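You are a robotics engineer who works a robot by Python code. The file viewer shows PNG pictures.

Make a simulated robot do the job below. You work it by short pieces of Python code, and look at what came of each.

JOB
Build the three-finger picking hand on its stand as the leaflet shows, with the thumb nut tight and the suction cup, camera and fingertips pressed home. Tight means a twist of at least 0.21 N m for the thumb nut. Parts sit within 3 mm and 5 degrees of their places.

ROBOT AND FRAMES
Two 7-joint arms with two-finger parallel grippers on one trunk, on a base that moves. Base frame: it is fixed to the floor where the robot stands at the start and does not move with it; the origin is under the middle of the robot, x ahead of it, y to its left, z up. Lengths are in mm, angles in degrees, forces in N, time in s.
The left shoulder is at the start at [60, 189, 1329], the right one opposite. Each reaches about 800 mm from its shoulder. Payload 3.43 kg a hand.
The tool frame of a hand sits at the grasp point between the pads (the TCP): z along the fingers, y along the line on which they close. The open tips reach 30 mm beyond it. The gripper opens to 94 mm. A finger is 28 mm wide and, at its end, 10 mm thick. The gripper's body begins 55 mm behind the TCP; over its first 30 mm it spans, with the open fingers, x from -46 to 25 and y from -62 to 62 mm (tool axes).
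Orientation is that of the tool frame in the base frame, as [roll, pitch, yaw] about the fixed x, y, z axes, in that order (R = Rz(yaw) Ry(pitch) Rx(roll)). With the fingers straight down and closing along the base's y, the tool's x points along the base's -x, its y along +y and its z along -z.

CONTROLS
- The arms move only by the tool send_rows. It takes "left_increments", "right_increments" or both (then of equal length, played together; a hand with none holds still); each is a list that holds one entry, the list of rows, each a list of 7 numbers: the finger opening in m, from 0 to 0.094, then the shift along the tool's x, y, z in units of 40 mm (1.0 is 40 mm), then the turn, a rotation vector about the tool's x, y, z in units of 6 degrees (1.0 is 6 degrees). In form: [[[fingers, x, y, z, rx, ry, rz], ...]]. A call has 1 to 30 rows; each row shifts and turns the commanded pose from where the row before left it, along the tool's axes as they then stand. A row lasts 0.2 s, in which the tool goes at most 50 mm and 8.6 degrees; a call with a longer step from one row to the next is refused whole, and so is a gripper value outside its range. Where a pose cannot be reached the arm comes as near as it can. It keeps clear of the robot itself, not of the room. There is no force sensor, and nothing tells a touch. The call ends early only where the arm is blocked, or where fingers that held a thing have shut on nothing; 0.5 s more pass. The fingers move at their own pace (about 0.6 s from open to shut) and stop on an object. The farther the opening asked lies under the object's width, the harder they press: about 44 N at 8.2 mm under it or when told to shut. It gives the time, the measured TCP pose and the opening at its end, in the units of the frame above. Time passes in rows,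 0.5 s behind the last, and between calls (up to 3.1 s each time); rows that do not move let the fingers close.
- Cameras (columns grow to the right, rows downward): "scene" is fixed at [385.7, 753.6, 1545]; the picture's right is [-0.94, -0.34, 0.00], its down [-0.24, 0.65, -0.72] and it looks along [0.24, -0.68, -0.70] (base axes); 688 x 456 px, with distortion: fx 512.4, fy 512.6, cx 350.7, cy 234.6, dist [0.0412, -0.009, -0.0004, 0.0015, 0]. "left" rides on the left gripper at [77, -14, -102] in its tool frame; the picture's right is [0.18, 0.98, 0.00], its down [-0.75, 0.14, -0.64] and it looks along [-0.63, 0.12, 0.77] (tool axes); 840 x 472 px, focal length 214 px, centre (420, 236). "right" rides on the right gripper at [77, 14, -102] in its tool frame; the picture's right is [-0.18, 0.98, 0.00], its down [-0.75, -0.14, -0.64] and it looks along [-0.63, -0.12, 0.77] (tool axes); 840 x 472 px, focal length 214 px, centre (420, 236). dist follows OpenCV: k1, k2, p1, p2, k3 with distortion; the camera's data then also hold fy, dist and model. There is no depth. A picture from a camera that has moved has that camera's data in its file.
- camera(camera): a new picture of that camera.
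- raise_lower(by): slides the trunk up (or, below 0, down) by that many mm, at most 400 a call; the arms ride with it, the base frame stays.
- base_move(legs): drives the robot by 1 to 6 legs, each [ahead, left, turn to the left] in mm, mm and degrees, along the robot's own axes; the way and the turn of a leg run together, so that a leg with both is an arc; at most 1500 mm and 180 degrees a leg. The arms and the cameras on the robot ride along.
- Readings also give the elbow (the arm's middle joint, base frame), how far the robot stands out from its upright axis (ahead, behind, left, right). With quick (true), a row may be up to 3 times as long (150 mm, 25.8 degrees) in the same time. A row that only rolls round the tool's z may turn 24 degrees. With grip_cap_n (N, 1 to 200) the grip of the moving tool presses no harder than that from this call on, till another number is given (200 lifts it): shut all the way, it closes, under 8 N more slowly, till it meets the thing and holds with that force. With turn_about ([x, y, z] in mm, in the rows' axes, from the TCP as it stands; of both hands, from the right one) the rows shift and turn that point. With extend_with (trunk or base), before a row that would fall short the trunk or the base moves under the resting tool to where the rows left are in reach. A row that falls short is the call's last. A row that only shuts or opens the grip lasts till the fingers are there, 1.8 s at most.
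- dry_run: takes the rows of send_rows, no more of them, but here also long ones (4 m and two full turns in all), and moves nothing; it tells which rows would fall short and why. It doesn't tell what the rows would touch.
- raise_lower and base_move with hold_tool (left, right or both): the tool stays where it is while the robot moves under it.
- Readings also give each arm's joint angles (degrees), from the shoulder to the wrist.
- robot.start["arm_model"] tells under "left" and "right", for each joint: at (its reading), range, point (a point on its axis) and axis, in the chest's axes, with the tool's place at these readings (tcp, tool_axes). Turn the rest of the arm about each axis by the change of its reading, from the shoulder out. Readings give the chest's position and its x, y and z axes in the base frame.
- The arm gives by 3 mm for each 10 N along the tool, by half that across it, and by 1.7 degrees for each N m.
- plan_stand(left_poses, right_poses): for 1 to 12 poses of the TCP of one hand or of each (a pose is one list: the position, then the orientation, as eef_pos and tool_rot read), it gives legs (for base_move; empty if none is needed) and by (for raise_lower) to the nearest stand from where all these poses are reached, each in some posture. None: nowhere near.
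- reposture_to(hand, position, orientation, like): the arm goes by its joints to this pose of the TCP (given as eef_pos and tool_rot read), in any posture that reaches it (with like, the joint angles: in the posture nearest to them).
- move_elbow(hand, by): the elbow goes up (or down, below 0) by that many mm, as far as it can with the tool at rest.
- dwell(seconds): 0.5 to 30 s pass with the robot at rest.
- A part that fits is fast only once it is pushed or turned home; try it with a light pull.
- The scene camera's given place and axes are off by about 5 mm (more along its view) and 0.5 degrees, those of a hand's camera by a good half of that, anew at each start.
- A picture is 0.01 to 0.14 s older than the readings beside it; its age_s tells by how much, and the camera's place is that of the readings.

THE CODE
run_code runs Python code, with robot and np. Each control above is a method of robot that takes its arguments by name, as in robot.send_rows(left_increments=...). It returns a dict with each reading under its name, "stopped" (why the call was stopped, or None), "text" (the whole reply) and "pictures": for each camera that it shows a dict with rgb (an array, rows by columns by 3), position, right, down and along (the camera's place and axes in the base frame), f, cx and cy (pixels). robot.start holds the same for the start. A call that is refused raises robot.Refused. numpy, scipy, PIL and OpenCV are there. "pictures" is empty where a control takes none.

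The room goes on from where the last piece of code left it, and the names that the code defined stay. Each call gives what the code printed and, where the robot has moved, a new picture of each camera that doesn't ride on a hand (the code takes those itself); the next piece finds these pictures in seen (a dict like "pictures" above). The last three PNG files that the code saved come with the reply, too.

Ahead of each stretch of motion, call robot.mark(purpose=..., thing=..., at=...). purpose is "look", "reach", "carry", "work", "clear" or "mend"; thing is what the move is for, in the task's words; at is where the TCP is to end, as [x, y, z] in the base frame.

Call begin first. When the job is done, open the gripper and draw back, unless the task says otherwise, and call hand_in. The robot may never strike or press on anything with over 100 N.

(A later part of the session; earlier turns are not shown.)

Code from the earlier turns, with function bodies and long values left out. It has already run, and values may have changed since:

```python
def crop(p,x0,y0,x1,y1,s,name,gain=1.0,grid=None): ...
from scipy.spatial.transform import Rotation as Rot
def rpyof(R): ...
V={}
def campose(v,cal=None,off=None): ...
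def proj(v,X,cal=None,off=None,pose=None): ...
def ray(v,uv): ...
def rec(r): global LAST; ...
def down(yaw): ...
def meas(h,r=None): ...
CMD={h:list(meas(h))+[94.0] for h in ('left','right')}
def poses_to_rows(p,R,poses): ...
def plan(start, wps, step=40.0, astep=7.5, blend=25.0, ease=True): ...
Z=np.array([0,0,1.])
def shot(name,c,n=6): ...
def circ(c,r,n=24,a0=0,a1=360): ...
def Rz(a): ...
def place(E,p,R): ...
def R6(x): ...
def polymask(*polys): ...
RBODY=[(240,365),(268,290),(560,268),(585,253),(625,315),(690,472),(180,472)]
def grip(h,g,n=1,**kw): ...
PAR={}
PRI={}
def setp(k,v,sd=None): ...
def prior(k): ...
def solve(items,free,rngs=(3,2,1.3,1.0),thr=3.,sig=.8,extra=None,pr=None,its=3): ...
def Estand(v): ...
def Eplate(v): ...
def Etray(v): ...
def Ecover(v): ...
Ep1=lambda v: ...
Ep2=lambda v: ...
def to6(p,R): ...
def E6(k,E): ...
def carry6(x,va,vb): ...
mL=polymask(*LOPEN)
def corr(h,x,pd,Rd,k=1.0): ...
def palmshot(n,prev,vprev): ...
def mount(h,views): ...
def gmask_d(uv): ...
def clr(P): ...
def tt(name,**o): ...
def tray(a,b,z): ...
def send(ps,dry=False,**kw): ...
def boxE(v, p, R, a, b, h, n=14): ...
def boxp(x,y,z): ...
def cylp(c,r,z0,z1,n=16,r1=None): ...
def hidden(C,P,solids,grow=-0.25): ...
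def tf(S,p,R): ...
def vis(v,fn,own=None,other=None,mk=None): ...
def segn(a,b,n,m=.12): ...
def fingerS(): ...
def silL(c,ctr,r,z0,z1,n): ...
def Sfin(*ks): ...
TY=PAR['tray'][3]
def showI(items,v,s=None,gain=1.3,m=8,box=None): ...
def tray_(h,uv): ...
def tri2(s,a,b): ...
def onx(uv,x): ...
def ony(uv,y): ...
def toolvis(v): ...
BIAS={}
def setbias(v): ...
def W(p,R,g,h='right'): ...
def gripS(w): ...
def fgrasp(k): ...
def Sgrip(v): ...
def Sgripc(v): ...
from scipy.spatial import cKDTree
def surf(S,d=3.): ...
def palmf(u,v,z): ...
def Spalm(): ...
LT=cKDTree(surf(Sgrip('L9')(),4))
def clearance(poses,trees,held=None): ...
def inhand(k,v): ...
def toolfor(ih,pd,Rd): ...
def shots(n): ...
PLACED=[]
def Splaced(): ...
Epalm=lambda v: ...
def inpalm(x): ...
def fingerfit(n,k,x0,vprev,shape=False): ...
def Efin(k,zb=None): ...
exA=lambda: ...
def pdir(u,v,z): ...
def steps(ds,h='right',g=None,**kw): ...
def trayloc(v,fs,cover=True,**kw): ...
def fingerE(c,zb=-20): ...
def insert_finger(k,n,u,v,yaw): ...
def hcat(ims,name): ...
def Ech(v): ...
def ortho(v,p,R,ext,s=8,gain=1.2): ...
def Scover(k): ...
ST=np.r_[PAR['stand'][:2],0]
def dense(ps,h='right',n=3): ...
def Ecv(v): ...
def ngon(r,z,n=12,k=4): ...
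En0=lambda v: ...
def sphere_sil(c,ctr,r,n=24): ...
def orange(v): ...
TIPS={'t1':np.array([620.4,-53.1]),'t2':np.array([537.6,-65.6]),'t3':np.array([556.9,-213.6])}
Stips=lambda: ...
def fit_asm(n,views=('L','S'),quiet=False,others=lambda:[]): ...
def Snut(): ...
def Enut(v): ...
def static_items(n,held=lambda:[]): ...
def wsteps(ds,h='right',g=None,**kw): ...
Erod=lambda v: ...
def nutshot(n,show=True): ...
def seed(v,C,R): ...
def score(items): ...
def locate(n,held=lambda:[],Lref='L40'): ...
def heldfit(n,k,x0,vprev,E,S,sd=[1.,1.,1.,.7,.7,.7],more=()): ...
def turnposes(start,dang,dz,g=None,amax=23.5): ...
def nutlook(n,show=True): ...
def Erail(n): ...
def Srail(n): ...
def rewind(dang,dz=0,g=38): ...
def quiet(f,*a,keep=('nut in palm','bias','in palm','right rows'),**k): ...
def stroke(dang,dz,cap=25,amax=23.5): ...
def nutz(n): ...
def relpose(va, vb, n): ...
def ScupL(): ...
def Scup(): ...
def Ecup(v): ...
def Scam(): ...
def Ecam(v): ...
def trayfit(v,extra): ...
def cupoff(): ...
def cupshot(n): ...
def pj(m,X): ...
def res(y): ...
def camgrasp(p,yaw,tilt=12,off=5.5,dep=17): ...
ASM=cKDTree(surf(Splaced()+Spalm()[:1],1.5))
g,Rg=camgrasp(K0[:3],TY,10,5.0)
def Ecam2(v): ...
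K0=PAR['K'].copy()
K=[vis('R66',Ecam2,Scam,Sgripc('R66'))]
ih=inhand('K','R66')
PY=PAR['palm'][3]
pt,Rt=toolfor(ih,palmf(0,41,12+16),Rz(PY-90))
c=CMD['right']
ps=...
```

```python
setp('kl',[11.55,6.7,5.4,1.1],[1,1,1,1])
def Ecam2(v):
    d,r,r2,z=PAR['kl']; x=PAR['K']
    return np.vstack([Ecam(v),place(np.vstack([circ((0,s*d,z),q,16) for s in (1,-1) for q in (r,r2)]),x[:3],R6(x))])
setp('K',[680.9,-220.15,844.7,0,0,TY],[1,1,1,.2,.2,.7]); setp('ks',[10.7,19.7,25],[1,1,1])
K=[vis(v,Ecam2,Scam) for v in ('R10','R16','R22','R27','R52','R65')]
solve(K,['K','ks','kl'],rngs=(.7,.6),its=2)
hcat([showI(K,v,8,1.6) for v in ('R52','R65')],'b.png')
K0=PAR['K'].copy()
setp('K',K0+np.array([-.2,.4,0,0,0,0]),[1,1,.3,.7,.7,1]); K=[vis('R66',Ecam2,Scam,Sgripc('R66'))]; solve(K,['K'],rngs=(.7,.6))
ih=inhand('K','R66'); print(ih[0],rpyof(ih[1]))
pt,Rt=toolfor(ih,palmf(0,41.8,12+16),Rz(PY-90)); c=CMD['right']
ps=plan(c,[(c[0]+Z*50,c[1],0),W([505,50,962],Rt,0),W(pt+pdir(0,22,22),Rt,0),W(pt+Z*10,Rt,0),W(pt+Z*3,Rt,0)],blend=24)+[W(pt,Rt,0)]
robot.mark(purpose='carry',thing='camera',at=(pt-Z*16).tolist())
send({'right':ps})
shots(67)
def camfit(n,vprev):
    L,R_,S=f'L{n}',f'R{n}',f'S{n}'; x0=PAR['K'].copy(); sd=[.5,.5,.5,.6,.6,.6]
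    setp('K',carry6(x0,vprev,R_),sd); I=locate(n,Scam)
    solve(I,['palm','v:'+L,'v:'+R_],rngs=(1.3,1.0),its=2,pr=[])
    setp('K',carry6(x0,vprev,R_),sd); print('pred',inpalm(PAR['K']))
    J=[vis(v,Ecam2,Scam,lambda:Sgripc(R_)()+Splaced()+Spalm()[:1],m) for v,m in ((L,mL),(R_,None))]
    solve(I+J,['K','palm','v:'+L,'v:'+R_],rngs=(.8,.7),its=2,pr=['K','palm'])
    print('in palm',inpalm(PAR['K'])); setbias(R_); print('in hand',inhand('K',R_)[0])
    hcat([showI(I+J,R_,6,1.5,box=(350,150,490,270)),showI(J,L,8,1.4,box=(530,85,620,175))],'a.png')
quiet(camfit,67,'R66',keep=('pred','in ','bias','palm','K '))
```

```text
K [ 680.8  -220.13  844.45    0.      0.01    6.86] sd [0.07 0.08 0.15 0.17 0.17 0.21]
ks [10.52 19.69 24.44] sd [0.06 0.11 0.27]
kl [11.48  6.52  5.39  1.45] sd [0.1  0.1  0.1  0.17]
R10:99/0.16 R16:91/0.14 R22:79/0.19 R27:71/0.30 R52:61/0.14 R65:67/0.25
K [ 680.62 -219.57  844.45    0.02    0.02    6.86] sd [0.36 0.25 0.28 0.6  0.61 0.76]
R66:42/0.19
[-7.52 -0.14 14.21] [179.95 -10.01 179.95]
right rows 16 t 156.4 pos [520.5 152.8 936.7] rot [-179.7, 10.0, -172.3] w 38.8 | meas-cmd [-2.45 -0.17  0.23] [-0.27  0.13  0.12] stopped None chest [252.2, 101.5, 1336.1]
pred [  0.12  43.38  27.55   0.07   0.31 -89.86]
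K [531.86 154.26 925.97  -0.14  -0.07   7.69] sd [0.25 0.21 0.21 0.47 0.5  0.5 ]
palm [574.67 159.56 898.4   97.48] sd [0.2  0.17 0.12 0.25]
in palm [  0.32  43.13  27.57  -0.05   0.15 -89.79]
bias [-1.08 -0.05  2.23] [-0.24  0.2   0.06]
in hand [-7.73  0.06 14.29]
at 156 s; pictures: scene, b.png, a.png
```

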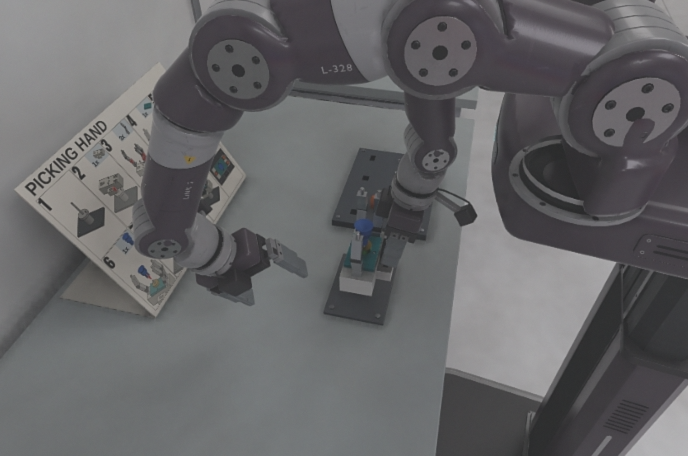

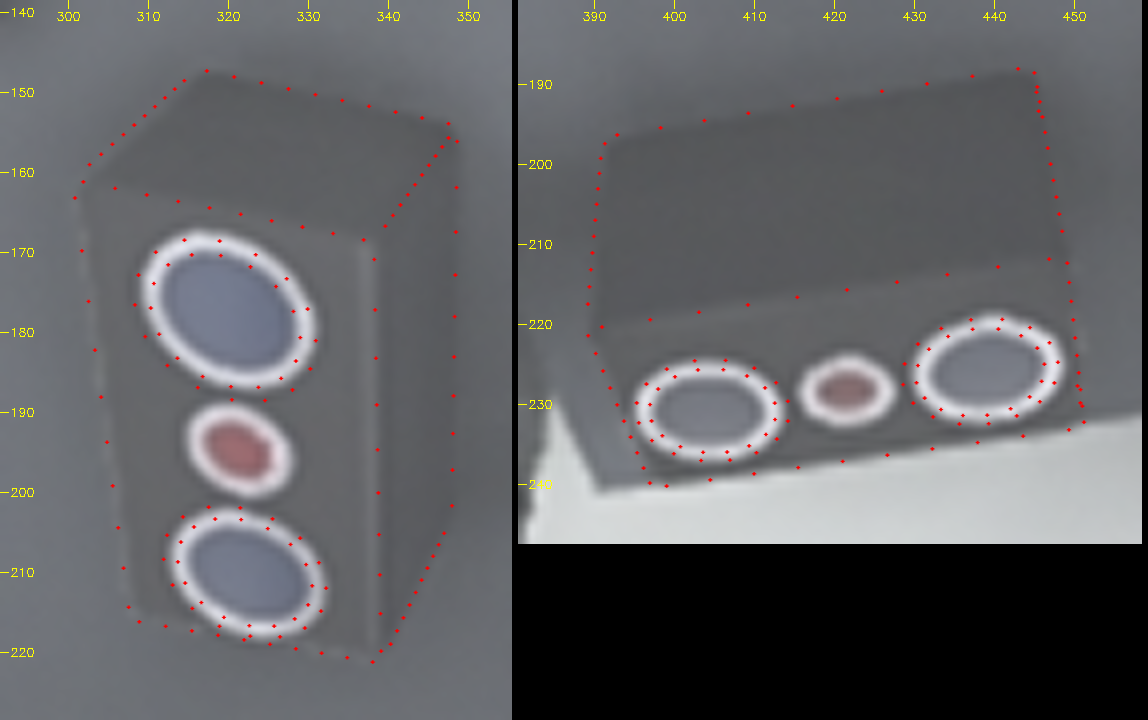

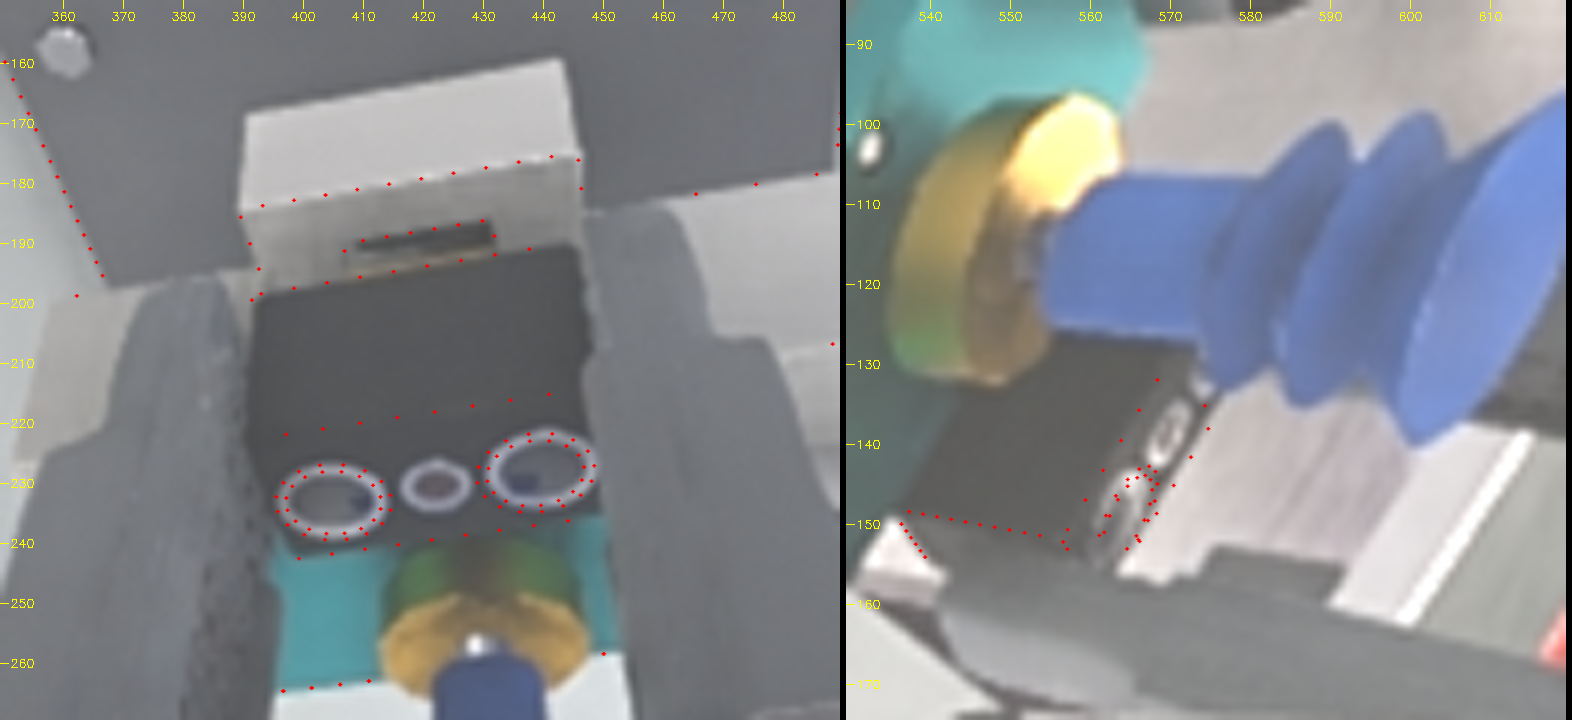

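```python
x=PAR['K']; R=R6(x); C,D=ray('R67',(419.5,193.0)); C=R.T@(C-x[:3]); D=R.T@D; e=C+D*(-4.6-C[0])/D[0]; print('plug edge',e)
PL=-e[2]-25.7; print('plug length',PL)
dz=(27.57-11.7)-min(max(PL,8),12)-1.5
steps([(-.3,-1.9,-dz/2),(-.3,-1.9,-dz)])
shots(68); quiet(camfit,68,'R67',keep=('pred','in ','bias','palm','K '))
crop(V['S68'],355,140,390,170,20,'b.png',1.8);
```

```text
plug edge [ -4.6    0.39 -33.1 ]
plug length 7.397177392013479
right rows 2 t 157.1 pos [523.9 151.6 930.1] rot [-179.7, 10.0, -172.3] w 38.8 | meas-cmd [-0.97 -1.32 -0.  ] [-0.27  0.13  0.12] stopped None chest [252.4, 101.5, 1336.1]
pred [ -0.07  41.21  20.29  -0.14   0.2  -89.79]
K [533.83 154.24 918.67  -0.09  -0.17   7.75] sd [0.24 0.21 0.19 0.44 0.5  0.51]
palm [574.69 159.55 898.42  97.47] sd [0.19 0.17 0.12 0.25]
in palm [  0.05  41.21  20.25  -0.16   0.11 -89.73]
bias [-1.13 -0.16  1.36] [-0.27  0.09  0.07]
in hand [-7.81  0.2  14.37]
at 157 s; pictures: scene, a.png, b.png
```

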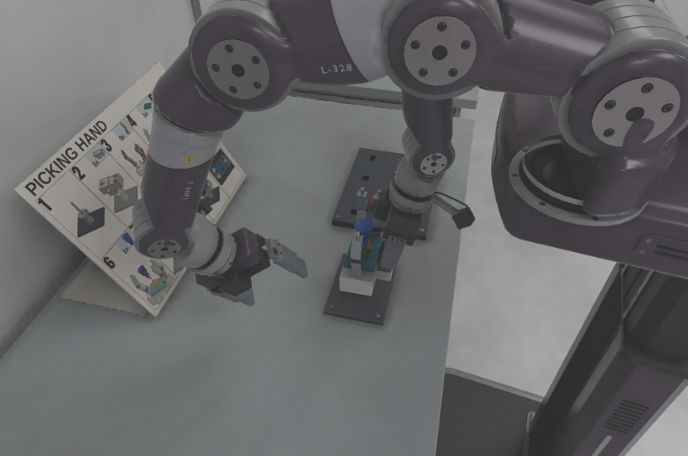

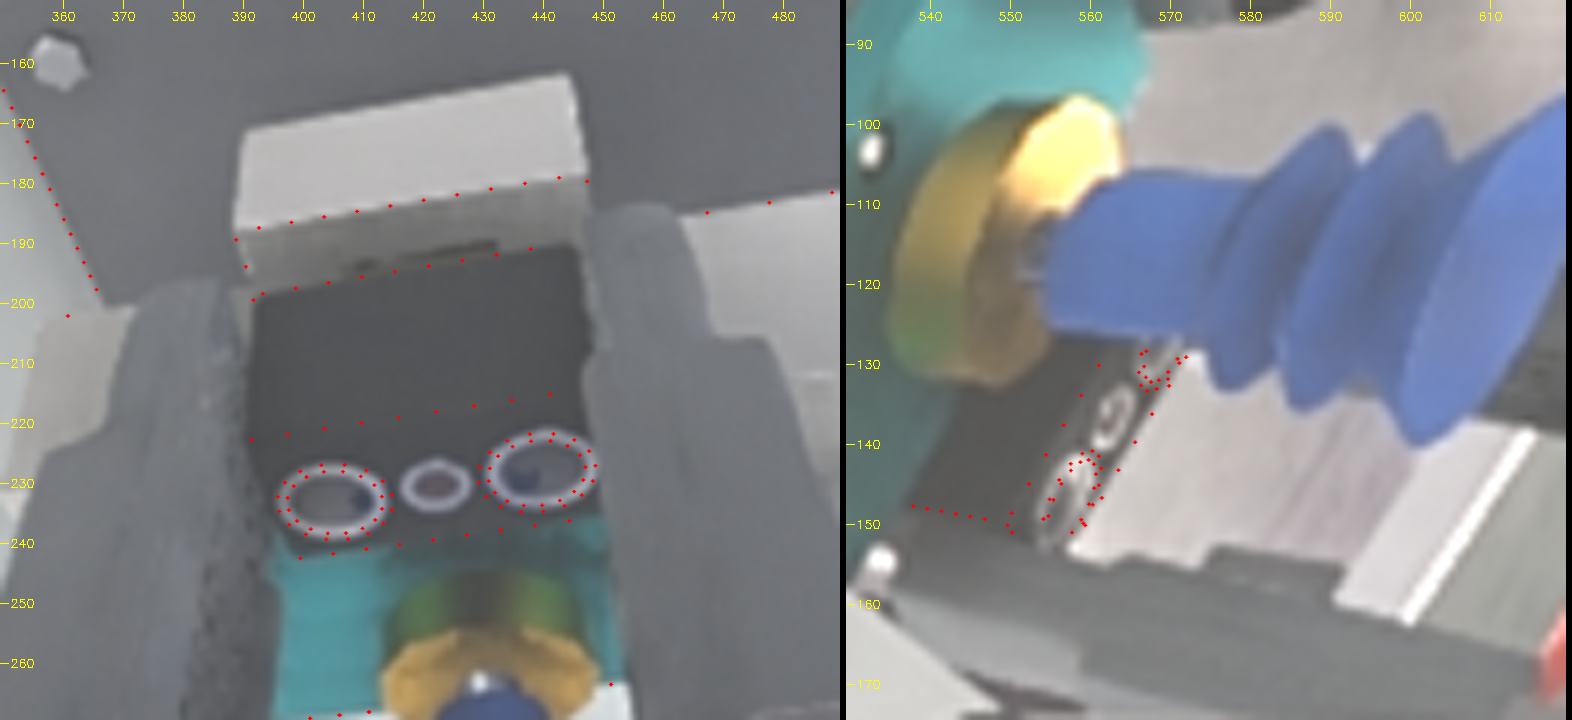

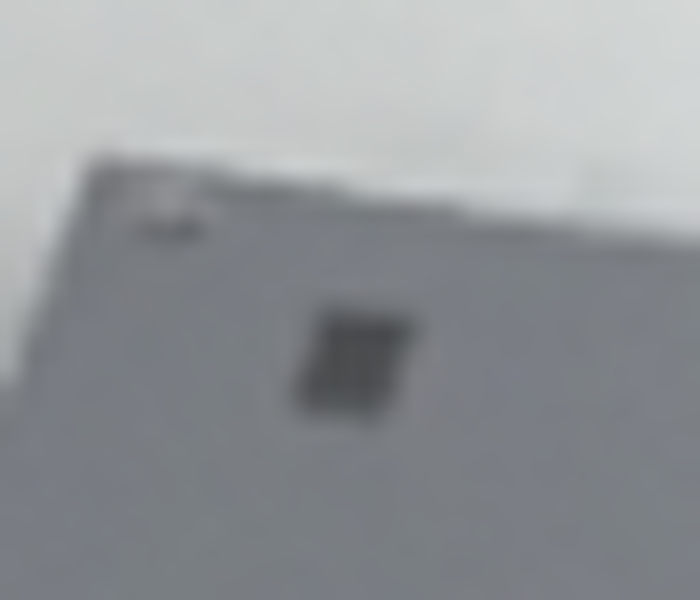

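```python
KP=('in ','bias')
steps([(-.1,-.15,-2),(-.1,-.15,-4.5)])
shots(69); quiet(camfit,69,'R68',keep=KP)
y=inpalm(PAR['K'])
if y[2]<16.6:
    robot.mark(purpose='work',thing='camera',at=(CMD['right'][0]-Z*4).tolist())
    d=y[2]-11.7
    steps([(0,0,-2.5),(0,0,-d-1),(0,0,-d-3.5),(0,0,-d-6)])
    shots(70); quiet(camfit,70,'R69',keep=KP)
```

```text
right rows 2 t 157.8 pos [523.8 152.2 925.9] rot [-179.7, 10.0, -172.3] w 38.8 | meas-cmd [-1.24 -0.64  0.3 ] [-0.27  0.13  0.12] stopped None chest [252.1, 101.6, 1336.1]
in palm [ -0.36  40.9   16.25  -0.03   0.1  -89.63]
bias [-0.93 -0.59  1.97] [-0.21  0.21  0.16]
in hand [-7.92  0.26 14.49]
right rows 4 t 158.8 pos [523.5 152.2 922.2] rot [-179.8, 10.0, -172.4] w 38.8 | meas-cmd [-1.54 -0.64  7.14] [-0.18  0.14  0.04] stopped None chest [250.5, 101.7, 1336.2]
in palm [ -0.06  41.16  11.49  -0.08  -0.01 -89.66]
bias [-1.33 -0.4   7.79] [-0.06  0.13  0.07]
in hand [-7.96  0.3  14.57]
at 159 s; pictures: scene, a.png
```

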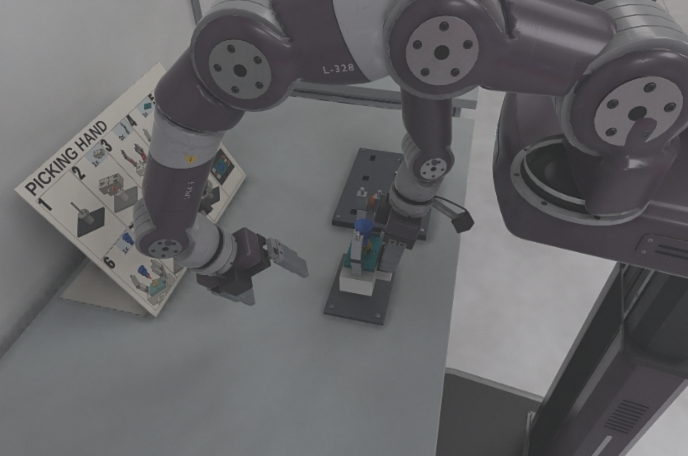

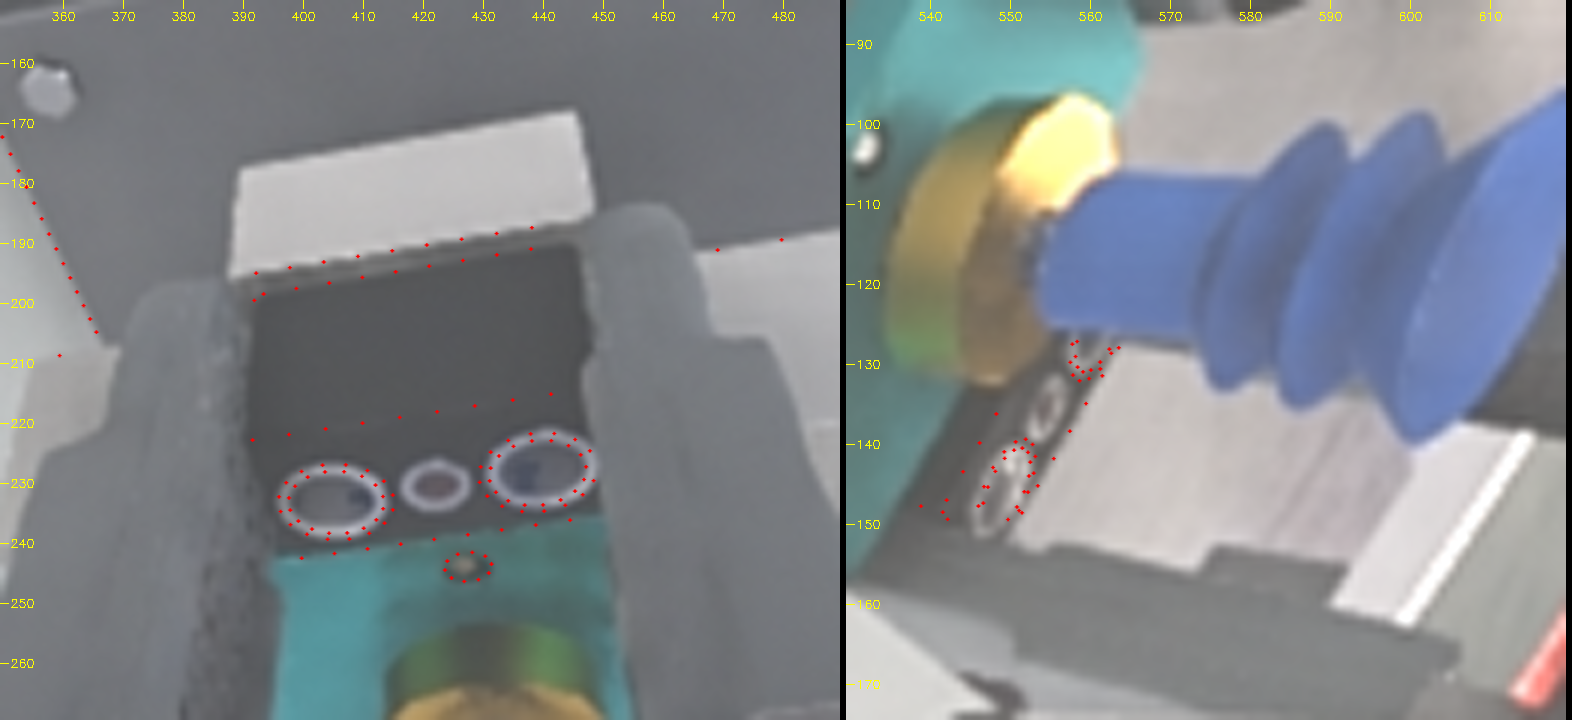

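```python
steps([(0,0,-1.5),(0,0,-3)])
shots(71); quiet(camfit,71,'R70',keep=KP)
up=BIAS['right'][0][2]-0.15
steps([(0,0,4),(0,0,up-2.5),(0,0,up-1),(0,0,up)])
shots(72); quiet(camfit,72,'R71',keep=KP)
```

```text
right rows 2 t 159.3 pos [523.5 152.2 922.2] rot [-179.8, 10.0, -172.4] w 38.8 | meas-cmd [-1.54 -0.64 10.14] [-0.18  0.14  0.04] stopped None chest [249.4, 101.2, 1336.9]
in palm [ -0.06  41.2   11.55  -0.05  -0.03 -89.62]
bias [-1.34 -0.35 10.81] [-0.06  0.12  0.07]
in hand [-7.93  0.34 14.54]
right rows 4 t 160.2 pos [523.6 152.2 922.3] rot [-179.9, 9.9, -172.3] w 38.8 | meas-cmd [-1.44 -0.64 -0.42] [-0.09  0.26  0.16] stopped None chest [252.0, 103.1, 1336.4]
in palm [  0.02  41.1   11.51   0.1   -0.03 -89.67]
bias [-1.22 -0.35  0.15] [-0.09  0.24  0.08]
in hand [-7.96  0.33 14.55]
at 160 s; pictures: scene, a.png
```

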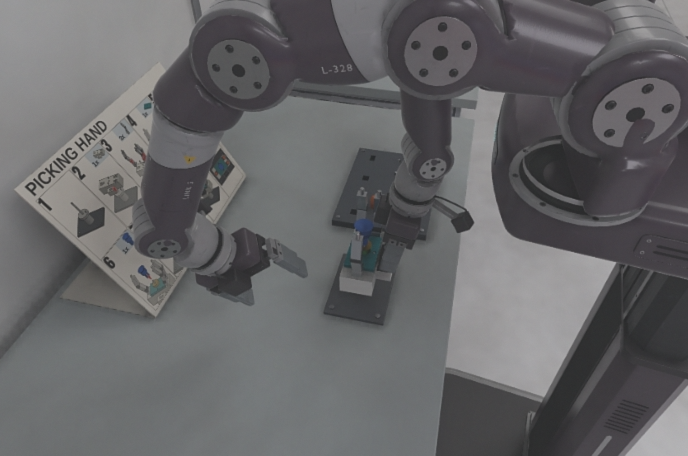

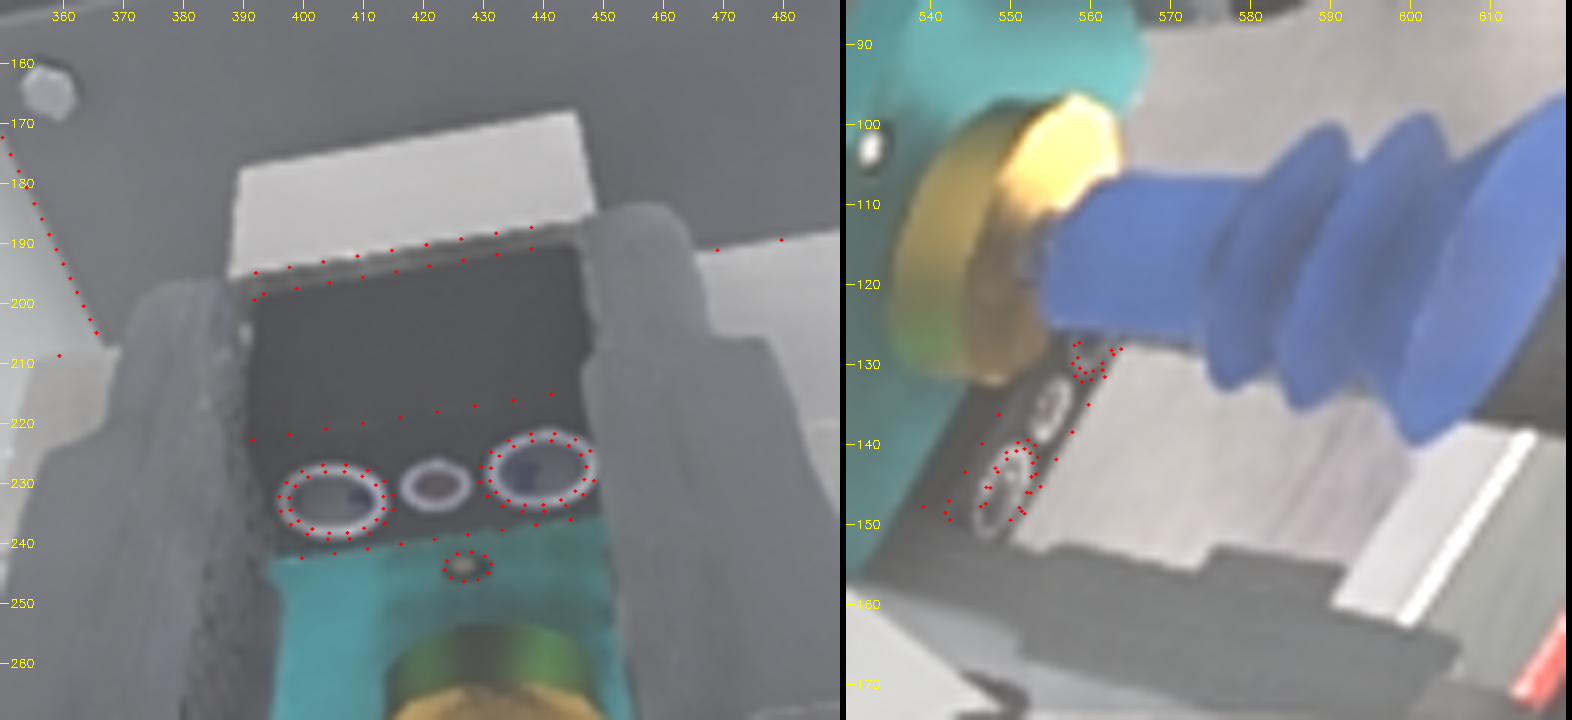

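```python
PLACED.append(Scam)
setp('ts',[9,20,7,26,3.5,29.5],[1,3,1.5,2,2,2])
def StipL():
    r,z1,r2,z2,r3,z3=PAR['ts']; return [np.vstack([cylp((0,0),r,0,z1,32),cylp((0,0),r2,z2,z3,32,r3)])]
def Stip(*ks): return lambda: sum([tf(StipL(),PAR[k][:3],R6(PAR[k])) for k in ks],[])
def Etip(k):
    def fn(v):
        r,z1,r2,z2,r3,z3=PAR['ts']; x=PAR[k]; R=R6(x); c=R.T@(campose(v)[0]-x[:3])
        return place(np.vstack([circ((0,0,0),r,36),circ((0,0,z1),r,30),circ((0,0,z2),r2,24),circ((0,0,z3),r3,14),silL(c,(0,0),r,1,z1-1,10)]),x[:3],R)
    return fn
def vtip(v,k,other=None,mk=None):
    it=vis(v,Etip(k),None,other,mk)
    def m(uv):
        C,_=campose(v); P=Etip(k)(v)[:,:3]; return it[2](uv)&~hidden(C,C+(P-C)*3,Stip(k)(),-.2)
    return (v,it[1],m)
for k,p in TIPS.items(): setp(k,[*p,819,0,0,0],[2,2,.5,.3,.3,.01])
K=[vtip(v,k) for k,vs in (('t1',('R9','R10','R22','R27','R65','L1')),('t2',('R27','R33','R1','S0')),('t3',('R9','R10','R33','R1','S0'))) for v in vs]
solve(K,['ts','t1','t2','t3'],rngs=(4,2.5,1.5,1),its=2)
hcat([showI([k for k in K[-5:]],'R10',6),showI(K,'R65',6),showI(K[6:10],'R33',6)],'a.png')
```

```text
ts [ 9.   22.06  7.12 26.48  4.83 28.48] sd [0.03 0.22 0.15 0.25 1.   0.82]
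t1 [620.99 -52.93 819.13  -0.05  -0.02  -0.  ] sd [0.05 0.07 0.12 0.22 0.18 0.01]
t2 [538.01 -65.27 819.37   0.01  -0.06   0.  ] sd [0.11 0.09 0.21 0.25 0.26 0.01]
t3 [ 557.   -212.94  819.21   -0.07    0.01   -0.  ] sd [0.06 0.17 0.2  0.28 0.21 0.01]
R9:58/0.08 R10:58/0.09 R22:61/0.25 R27:57/0.20 R65:59/0.18 L1:60/0.16 R27:52/0.21 R33:62/0.18 R1:41/0.06 S0:61/0.09 R9:54/0.11 R10:55/0.17 R33:54/0.26 R1:61/0.18 S0:61/0.15
at 160 s; pictures: a.png
```

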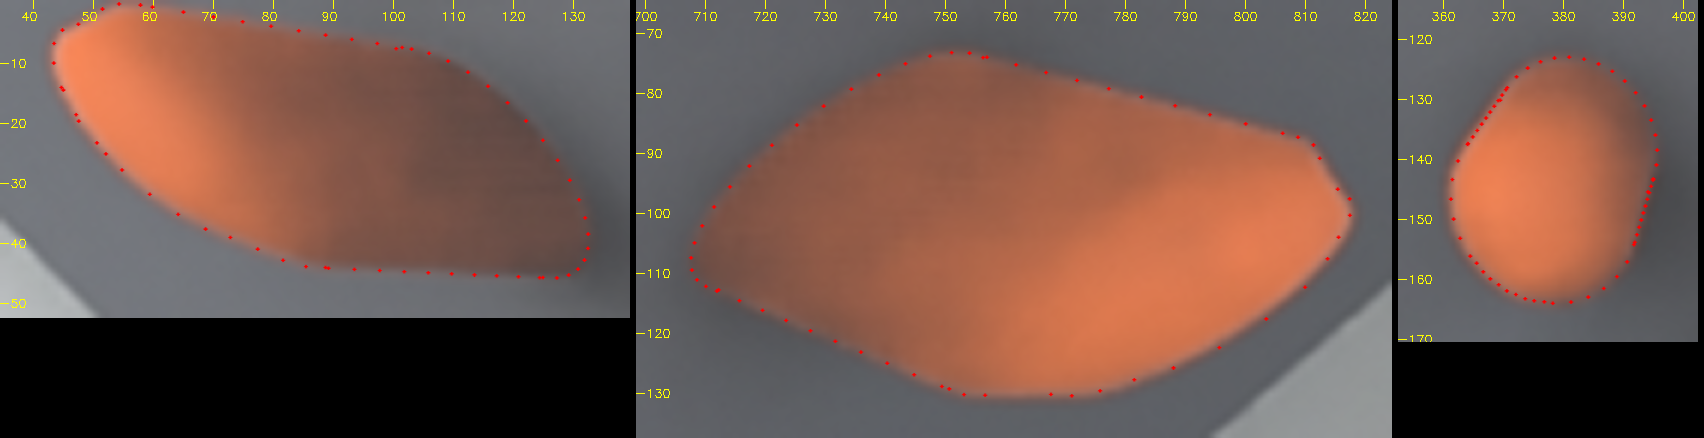

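```python
robot.mark(purpose='clear',thing='camera',at=(CMD['right'][0]+pdir(0,30,30)).tolist())
grip('right',52)
c=CMD['right']; BIAS['right']=(np.array([.7,-.9,2.4]),Rot.from_rotvec(np.radians([0,.15,0])).as_matrix())
g=PAR['t2'][:3]+Z*35.5; Rg=down(187.5)
ps=plan(c,[(c[0]+pdir(0,14,22),c[1],52),(c[0]+pdir(-12,32,34),c[1],50),W([505,40,935],Rg,40),W(g+Z*50,Rg,36),W(g,Rg,36)],blend=20)
ASM=cKDTree(surf(Splaced()+Spalm()[:2],1.5))
clearance(dense(ps,n=2),{'asm':ASM,'tips':cKDTree(surf(Stips()))})
robot.mark(purpose='reach',thing='first fingertip',at=g.tolist())
send({'right':ps})
def tiploc(v,ks):
    I=[vis(v,Etray,None,lambda:Sgripc(v)()+Stips(),polymask(RBODY))]+[vtip(v,k,Sgripc(v),polymask(RBODY)) for k in ks]
    solve(I,['v:'+v],rngs=(4,2.5,1.5,1),its=2); setbias(v); return I
shots(73); tiploc('R73',['t1','t2','t3']); print(Rz(TY).T@(toolvis('R73')[0]-g),rpyof(toolvis('R73')[1]))
crop(V['R73'],0,0,840,472,2,'right.png',1.3)
quiet(fit_asm,73,('L','S'),keep=('A ','B ','C ','CV','palm'));
```

```text
right rows 1 t 160.8 pos [524.6 152.4 923.2] rot [-179.9, 9.8, -172.3] w 51.5 | meas-cmd [-0.44 -0.44  0.48] [-0.11  0.35  0.16] stopped None chest [252.3, 102.8, 1336.8]
asm [  6   6   5  16  16  18  19  27  31  37  41  51  64  78  89 102 103 103 103 103]
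tips [180 182 182 182 169 153 137 118 101  83  67  51  39  33  24  16   7   8   8   8]
right rows 10 t 163.8 pos [536.3 -65.6 853.3] rot [-179.7, 0.0, -172.2] w 35.7 | meas-cmd [-1.01 -1.23  0.83] [-0.3   0.11  0.3 ] stopped None chest [252.2, 100.1, 1339.5]
v:R73 [ 0.4  -0.73 -0.46  0.03  0.05  0.06] sd [0.2  0.21 0.16 0.07 0.05 0.04]
R73:67/0.09 R73:22/0.24 R73:50/0.15 R73:60/0.13
bias [-0.42 -0.88  2.66] [-0.19  0.17  0.22]
[-1.11  0.15  0.26] [-179.81   -0.04 -172.28]
palm [574.68 159.56 898.32  97.51] sd [0.18 0.18 0.12 0.21]
A [48.04 -0.18  0.14 -0.27 -2.47 -0.38] peg top [ 52.91   0.23 101.5 ]
B [ -47.89   14.55    0.1    -0.26    2.74 -179.97] peg top [-52.3   15.   101.48]
C [ -47.96  -15.27    0.15    0.04    2.43 -179.81] peg top [-52.91 -15.37 101.51]
CV [ 0.38  0.29  7.65 -0.16 -0.13 -0.15]
at 164 s; pictures: scene, right.png
```

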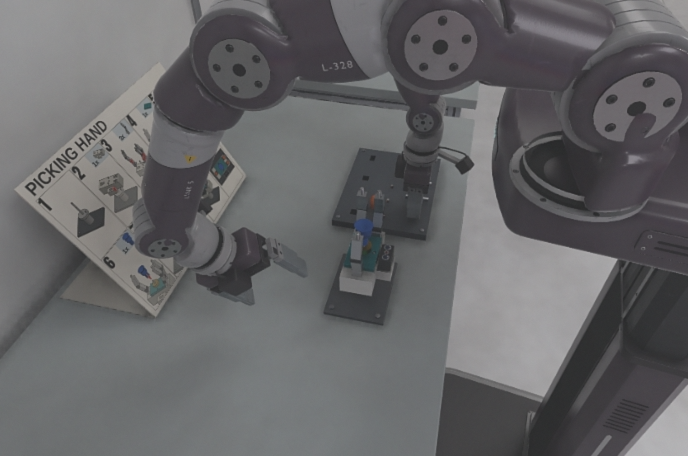

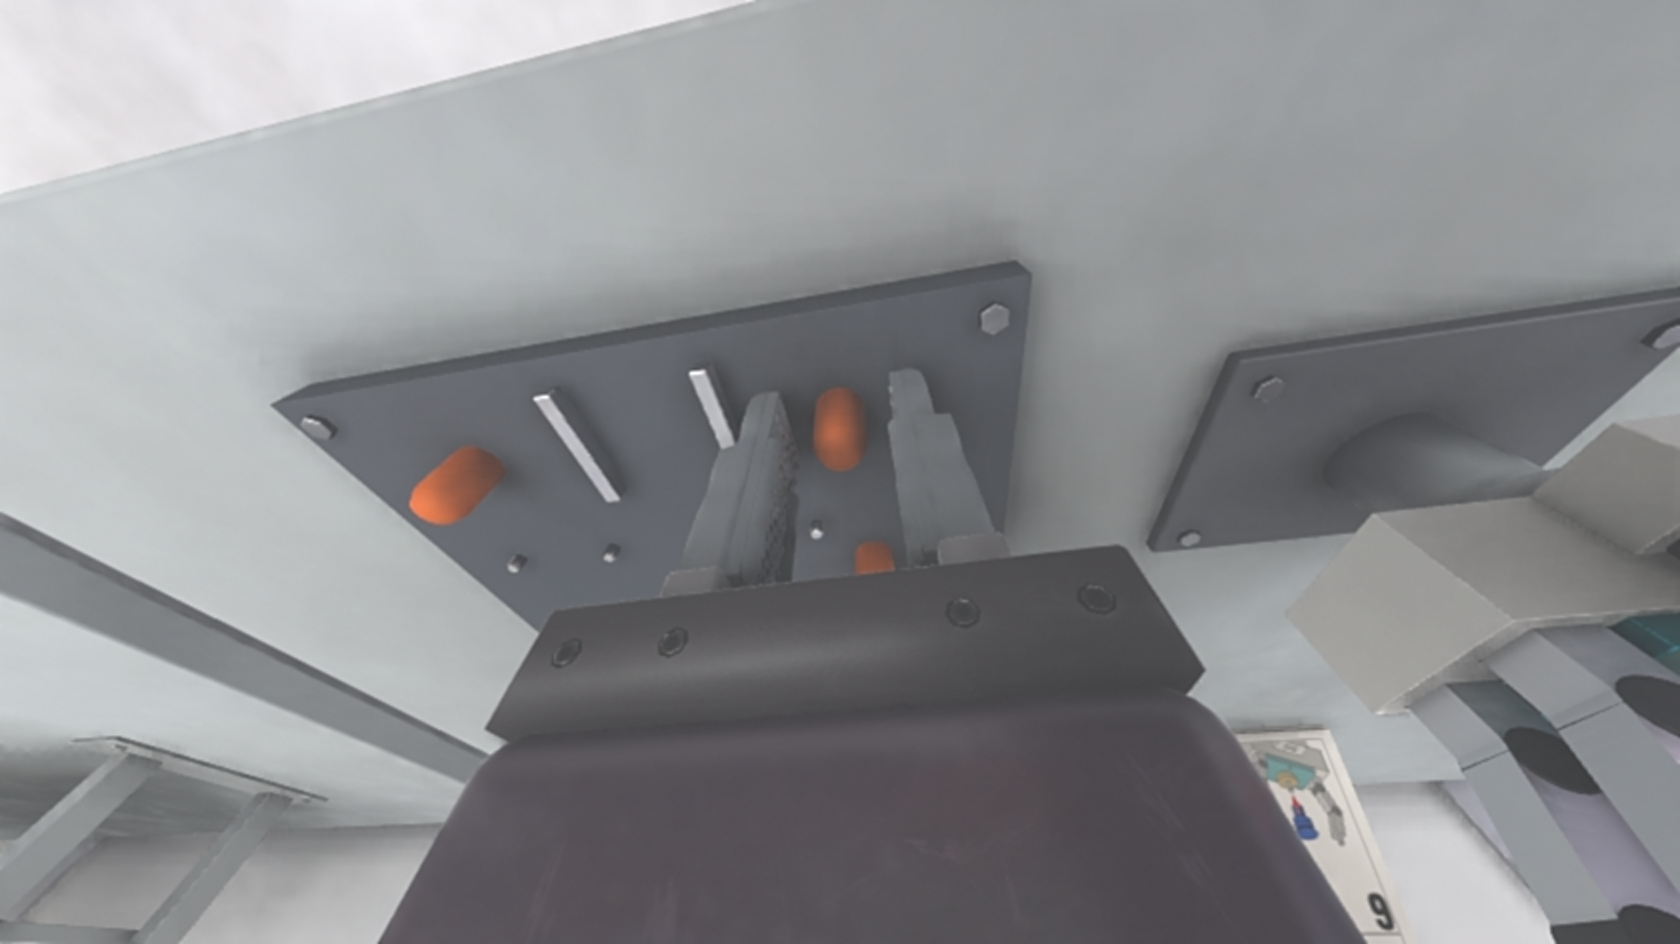

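```python
def grab_tip(k,n,others):
    v=f'R{n}'; x0=PAR[k].copy()
    grip('right',0); shot(v,'right'); seed(v,*campose(f'R{n-1}')); tiploc(v,others)
    setp(k,x0,[1,1,.3,1,1,.01]); solve([vtip(v,k,Sgripc(v))],[k],rngs=(2,1.3,1),its=2)
    ih=inhand(k,v); print('in hand',ih[0],ih[1][:,2]); return ih
def peg(F,z):
    x=PAR[F]; R=R6(x); return x[:3]+R@np.array([PAR['fs'][4],0,z]),R[:,2]
def align(a,b):
    ax=np.cross(a,b); s=np.linalg.norm(ax); return Rot.from_rotvec(ax/max(s,1e-12)*np.arcsin(s)).as_matrix()
def tip_target(ih,F,z):
    p,ax=peg(F,z); R=down(187.5); R=align(R@ih[1][:,2],ax)@R; return p-R@ih[0],R,ax
ih=grab_tip('t2',74,['t1','t3'])
BIAS['right']=(np.array([-.4,.3,1.9]),BIAS['right'][1])
pt,Rt,ax=tip_target(ih,'A',104.5); c=CMD['right']
ps=plan(c,[(c[0]+Z*45,c[1],0),W([530,70,1045],Rt,0),W(pt+ax*28,Rt,0),W(pt+ax*3,Rt,0)],blend=24)+[W(pt,Rt,0)]
clearance(dense(ps,n=2),{'asm':ASM,'left':LT},(tf(StipL(),*ih),18))
robot.mark(purpose='carry',thing='first fingertip',at=(pt-ax*15).tolist())
send({'right':ps})
def tipfit(n,k,F,vprev=None):
    shots(n); L,R_=f'L{n}',f'R{n}'; vprev=vprev or f'R{n-1}'; x0=PAR[k].copy(); sd=[.6,.6,.8,1.,1.,.01]
    setp(k,carry6(x0,vprev,R_),sd); I=locate(n,Stip(k))
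    rest=lambda: sum([f() for f in PLACED[3:]],[])+Spalm()[:2]
    IFg=[]
    for v,m in ((L,mL),(R_,polymask(RBODY))):
        for q in 'ABC': IFg.append(vis(v,Efin(q,9),Sfin('A','B','C'),lambda:Sgripc(R_)()+Stip(k)()+rest(),m))
    for q in 'ABC':
        u,v_,w={'A':(48,0,0),'B':(-48,15,180),'C':(-48,-15,180)}[q]
        PRI[q]=(np.r_[palmf(u,v_,.1),PAR[q][3:5],(PAR['palm'][3]+w+180)%360-180],np.array([.4,.4,.3,2.5,2.5,1.]))
    solve(I+IFg,['A','B','C','v:'+L,'v:'+R_],rngs=(4,2.5,1.3),its=2,pr=[])
    setp(k,carry6(x0,vprev,R_),sd)
    J=[vtip(v,k,lambda:Sgripc(R_)()+rest(),m) for v,m in ((L,mL),(R_,None))]
    solve(I+IFg+J,[k,'A','B','C','v:'+L,'v:'+R_],rngs=(2,1.3,1.0),its=2,pr=[])
    p,ax=peg(F,0); x=PAR[k]; d=x[:3]-p; h=d@ax; off=d-h*ax; Rp=Rz(PAR['palm'][3])
    print('tip: height on finger',round(h,2),'off peg (u,v)',(Rp.T@off)[:2],'lean to finger',np.degrees(Rp.T@(R6(x)[:,2]-ax))[:2],'in hand',inhand(k,R_)[0])
    print('fingers',*[f"{q}{inpalm(PAR[q])[2:5]}" for q in 'ABC']); setbias(R_)
    c=proj(L,x[:3]).astype(int); b=(max(0,c[0]-70),max(0,c[1]-40),min(840,c[0]+70),max(0,c[1]-40)+85)
    hcat([showI(IFg+J,L,7,1.2,box=b),showI(IFg+J,R_,7,1.4,box=(375,150,465,245))],'a.png')
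    return h,off,ax
TK=('tip:','fingers','bias')
h,off,ax=quiet(tipfit,75,'t2','A',keep=TK)
```

```text
right rows 1 t 164.4 pos [537.  -65.4 853.2] rot [-179.6, 0.0, -172.2] w 16.6 | meas-cmd [-0.31 -1.03  0.73] [-0.4  0.1  0.3] stopped None chest [252.2, 100.1, 1339.5]
v:R74 [-0.12 -0.57  0.1   0.04  0.04  0.07] sd [0.27 0.24 0.17 0.07 0.06 0.05]
R74:66/0.15 R74:8/0.33 R74:60/0.16
bias [ 0.47 -0.27  1.78] [-0.3   0.14  0.19]
t2 [538.49 -64.36 819.39  -0.14  -0.04   0.  ] sd [0.28 0.31 0.29 0.89 0.82 0.01]
R74:18/0.10
in hand [-0.76  0.36 34.86] [ 0. -0. -1.]
asm [103 103 102 101  92  86  78  69  63  59  50  42  34  27  23  23  19  21  28  39  32  27  22  17  11   4   3   1]
left [288 288 287 286 277 268 258 250 242 235 230 226 217 209 197 185 170 155 141 128 113  99  92  85  82  80  79  79]
right rows 14 t 169.4 pos [ 561.9  194.5 1057.9] rot [174.3, 1.6, -172.4] w 16.6 | meas-cmd [ -5.4  -15.16  21.73] [ 3.23 -0.8   0.34] stopped None chest [251.7, 101.8, 1377.2]
tip: height on finger 125.4 off peg (u,v) [-10.61   5.13] lean to finger [-3.51  2.15] in hand [-0.76  0.55 34.69]
fingers A[ 0.28  0.05 -2.59] B[0.09 0.22 2.81] C[0.18 0.05 2.28]
bias [ -4.18 -14.26  22.06] [ 3.24 -0.74  0.14]
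at 169 s; pictures: scene, a.png
```

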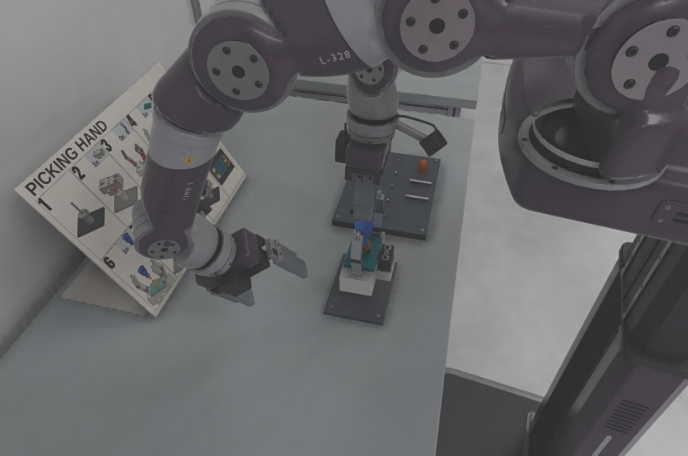

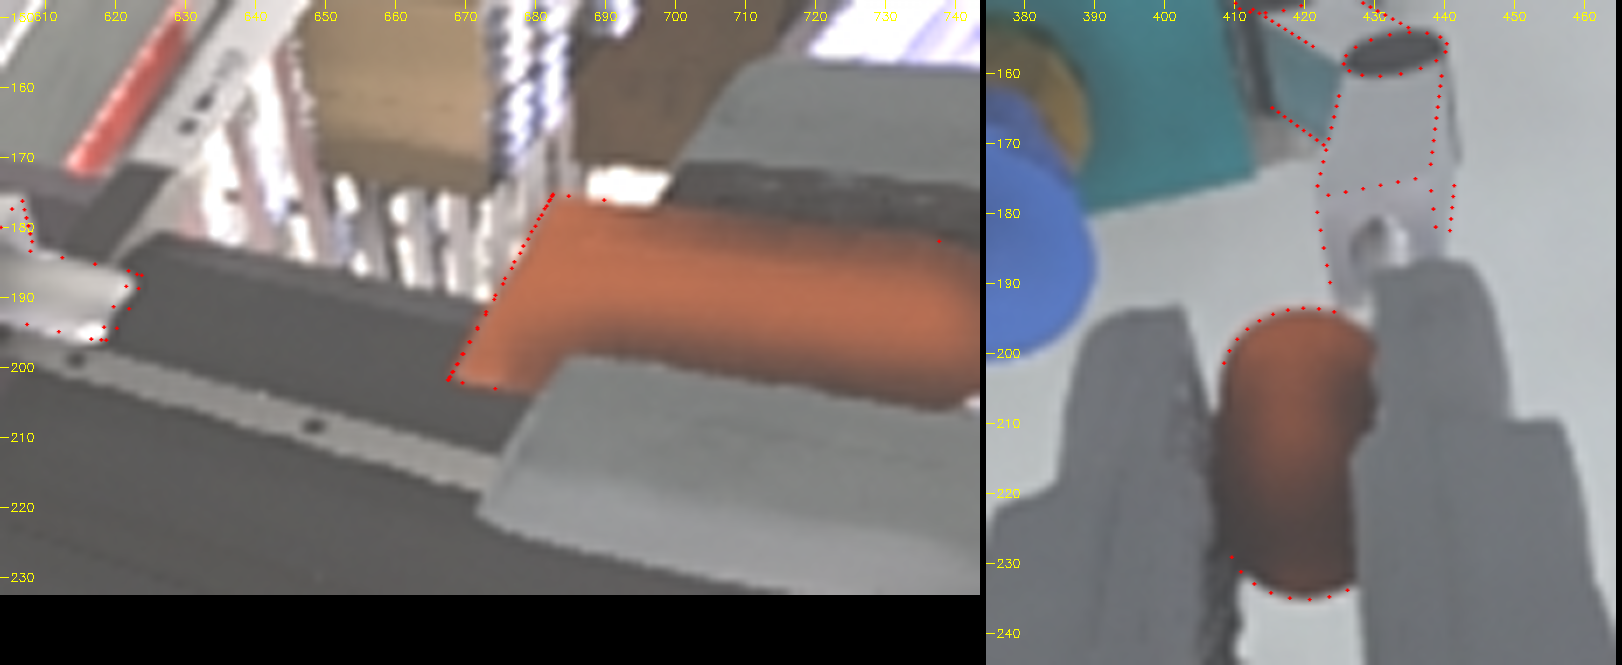

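```python
print(LAST['text'])
print(CMD, BIAS, meas('right'), meas('left'))
```

```text
t: 169.4
left_eef_pos: [684.2, 310.0, 948.1]
left_tool_rot: [146.8, -11.8, -55.4]
left_gripper_width: 94.2
left_joint angles: [14.1, 83.5, 10.6, 61.5, 25.1, 55.9, 86.9]
left_elbow: [609.8, 367.1, 1348.0]
right_eef_pos: [561.9, 194.5, 1057.9]
right_tool_rot: [174.3, 1.6, -172.4]
right_gripper_width: 16.6
right_joint angles: [-46.6, 62.9, -12.3, 121.2, -134.3, -4.8, 173.4]
right_elbow: [507.2, 120.0, 1524.8]
right joints allow a turn about the tool's z of: [140.0, -200.0]
trunk travel left (down, up): [-908.0, 82.0]
robot x, y, heading: [251.1, 100.2, 0.1]
stands out: [565.0, 251.0, 361.0, 279.0]
chest position: [251.7, 101.8, 1377.2]
chest axes: [[1.0, 0.0, -0.0021], [0.0, 1.0, -0.0018], [0.0021, 0.0018, 1.0]]
{'left': [array([681.7, 308. , 948.5]), array([[ 0.55, -0.75, -0.35],
       [-0.81, -0.38, -0.45],
       [ 0.2 ,  0.54, -0.82]]), 94.0], 'right': [array([ 567.3 ,  209.66, 1036.17]), array([[-0.99, -0.13,  0.  ],
       [-0.13,  0.99,  0.05],
       [-0.01,  0.05, -1.  ]]), 0]} {'right': (array([ -4.18, -14.26,  22.06]), array([[ 1.  , -0.  , -0.01],
       [ 0.  ,  1.  , -0.06],
       [ 0.01,  0.06,  1.  ]]))} (array([ 561.9,  194.5, 1057.9]), array([[-0.99, -0.13,  0.01],
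       [-0.13,  0.99,  0.1 ],
       [-0.03,  0.1 , -0.99]])) (array([684.2, 310. , 948.1]), array([[ 0.56, -0.75, -0.35],
       [-0.81, -0.38, -0.45],
       [ 0.2 ,  0.54, -0.82]]))
at 169 s; pictures: none, as the robot has not moved
```

```python
print(LAST.keys(), LAST['stopped'])
print(robot.dry_run(right_increments=[[[0,0,0,0,0,0,0]]])['text'])
pm,Rm=meas('right')
rows=poses_to_rows(pm,Rm,[(CMD['right'][0],CMD['right'][1],0)])
print(rows); r=robot.dry_run(right_increments=[rows]); print(r['text'])
am=robot.start['arm_model']; print(am['right'])
shot('Sx','scene'); crop(V['Sx'],0,0,688,456,2,'a.png')
```

```text
dict_keys(['stopped', 'text', 't', 'left_eef_pos', 'left_tool_rot', 'left_gripper_width', 'left_joint angles', 'left_elbow', 'right_eef_pos', 'right_tool_rot', 'right_gripper_width', 'right_joint angles', 'right_elbow', "right joints allow a turn about the tool's z of", 'trunk travel left (down, up)', 'robot x, y, heading', 'stands out', 'chest position', 'chest axes', 'pictures']) None
every row is in reach
[[0.0, -0.16873115800055333, 0.30170634097191407, 0.580924209591768, 0.5181056088624164, 0.19765191100454937, 0.06273527712734529]]
every row is in reach
{'at': [-2.14, 18.56, 20.35, 118.7, -0.01, 22.36, 2.15], 'range': [[-129.0, 129.0], [-18.0, 155.0], [-26.0, 95.0], [2.0, 147.0], [-164.0, 164.0], [-115.0, 55.0], [-172.0, 172.0]], 'point': [[58.2, -188.7, -99.5], [58.0, -188.7, 0.5], [108.3, -186.8, 151.1], [234.8, -182.1, 253.0], [299.9, -179.7, 186.3], [370.1, -177.1, 16.3], [370.3, -177.1, -53.7]], 'axis': [[0.0015, -0.0001, -1.0], [-0.0373, 0.9993, -0.0001], [-0.0373, 0.9993, -0.0001], [-0.0373, 0.9993, -0.0001], [0.382, 0.0141, -0.9241], [-0.0375, 0.9993, -0.0002], [0.0019, -0.0001, -1.0]], 'slides': [False, False, False, False, False, False, False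], 'tcp': [370.5, -177.1, -188.7], 'tool_axes': [[-1.0, 0.0, -0.0019], [0.0, 1.0, -0.0001], [0.0019, -0.0001, -1.0]]}
at 169 s; pictures: scene, a.png
```

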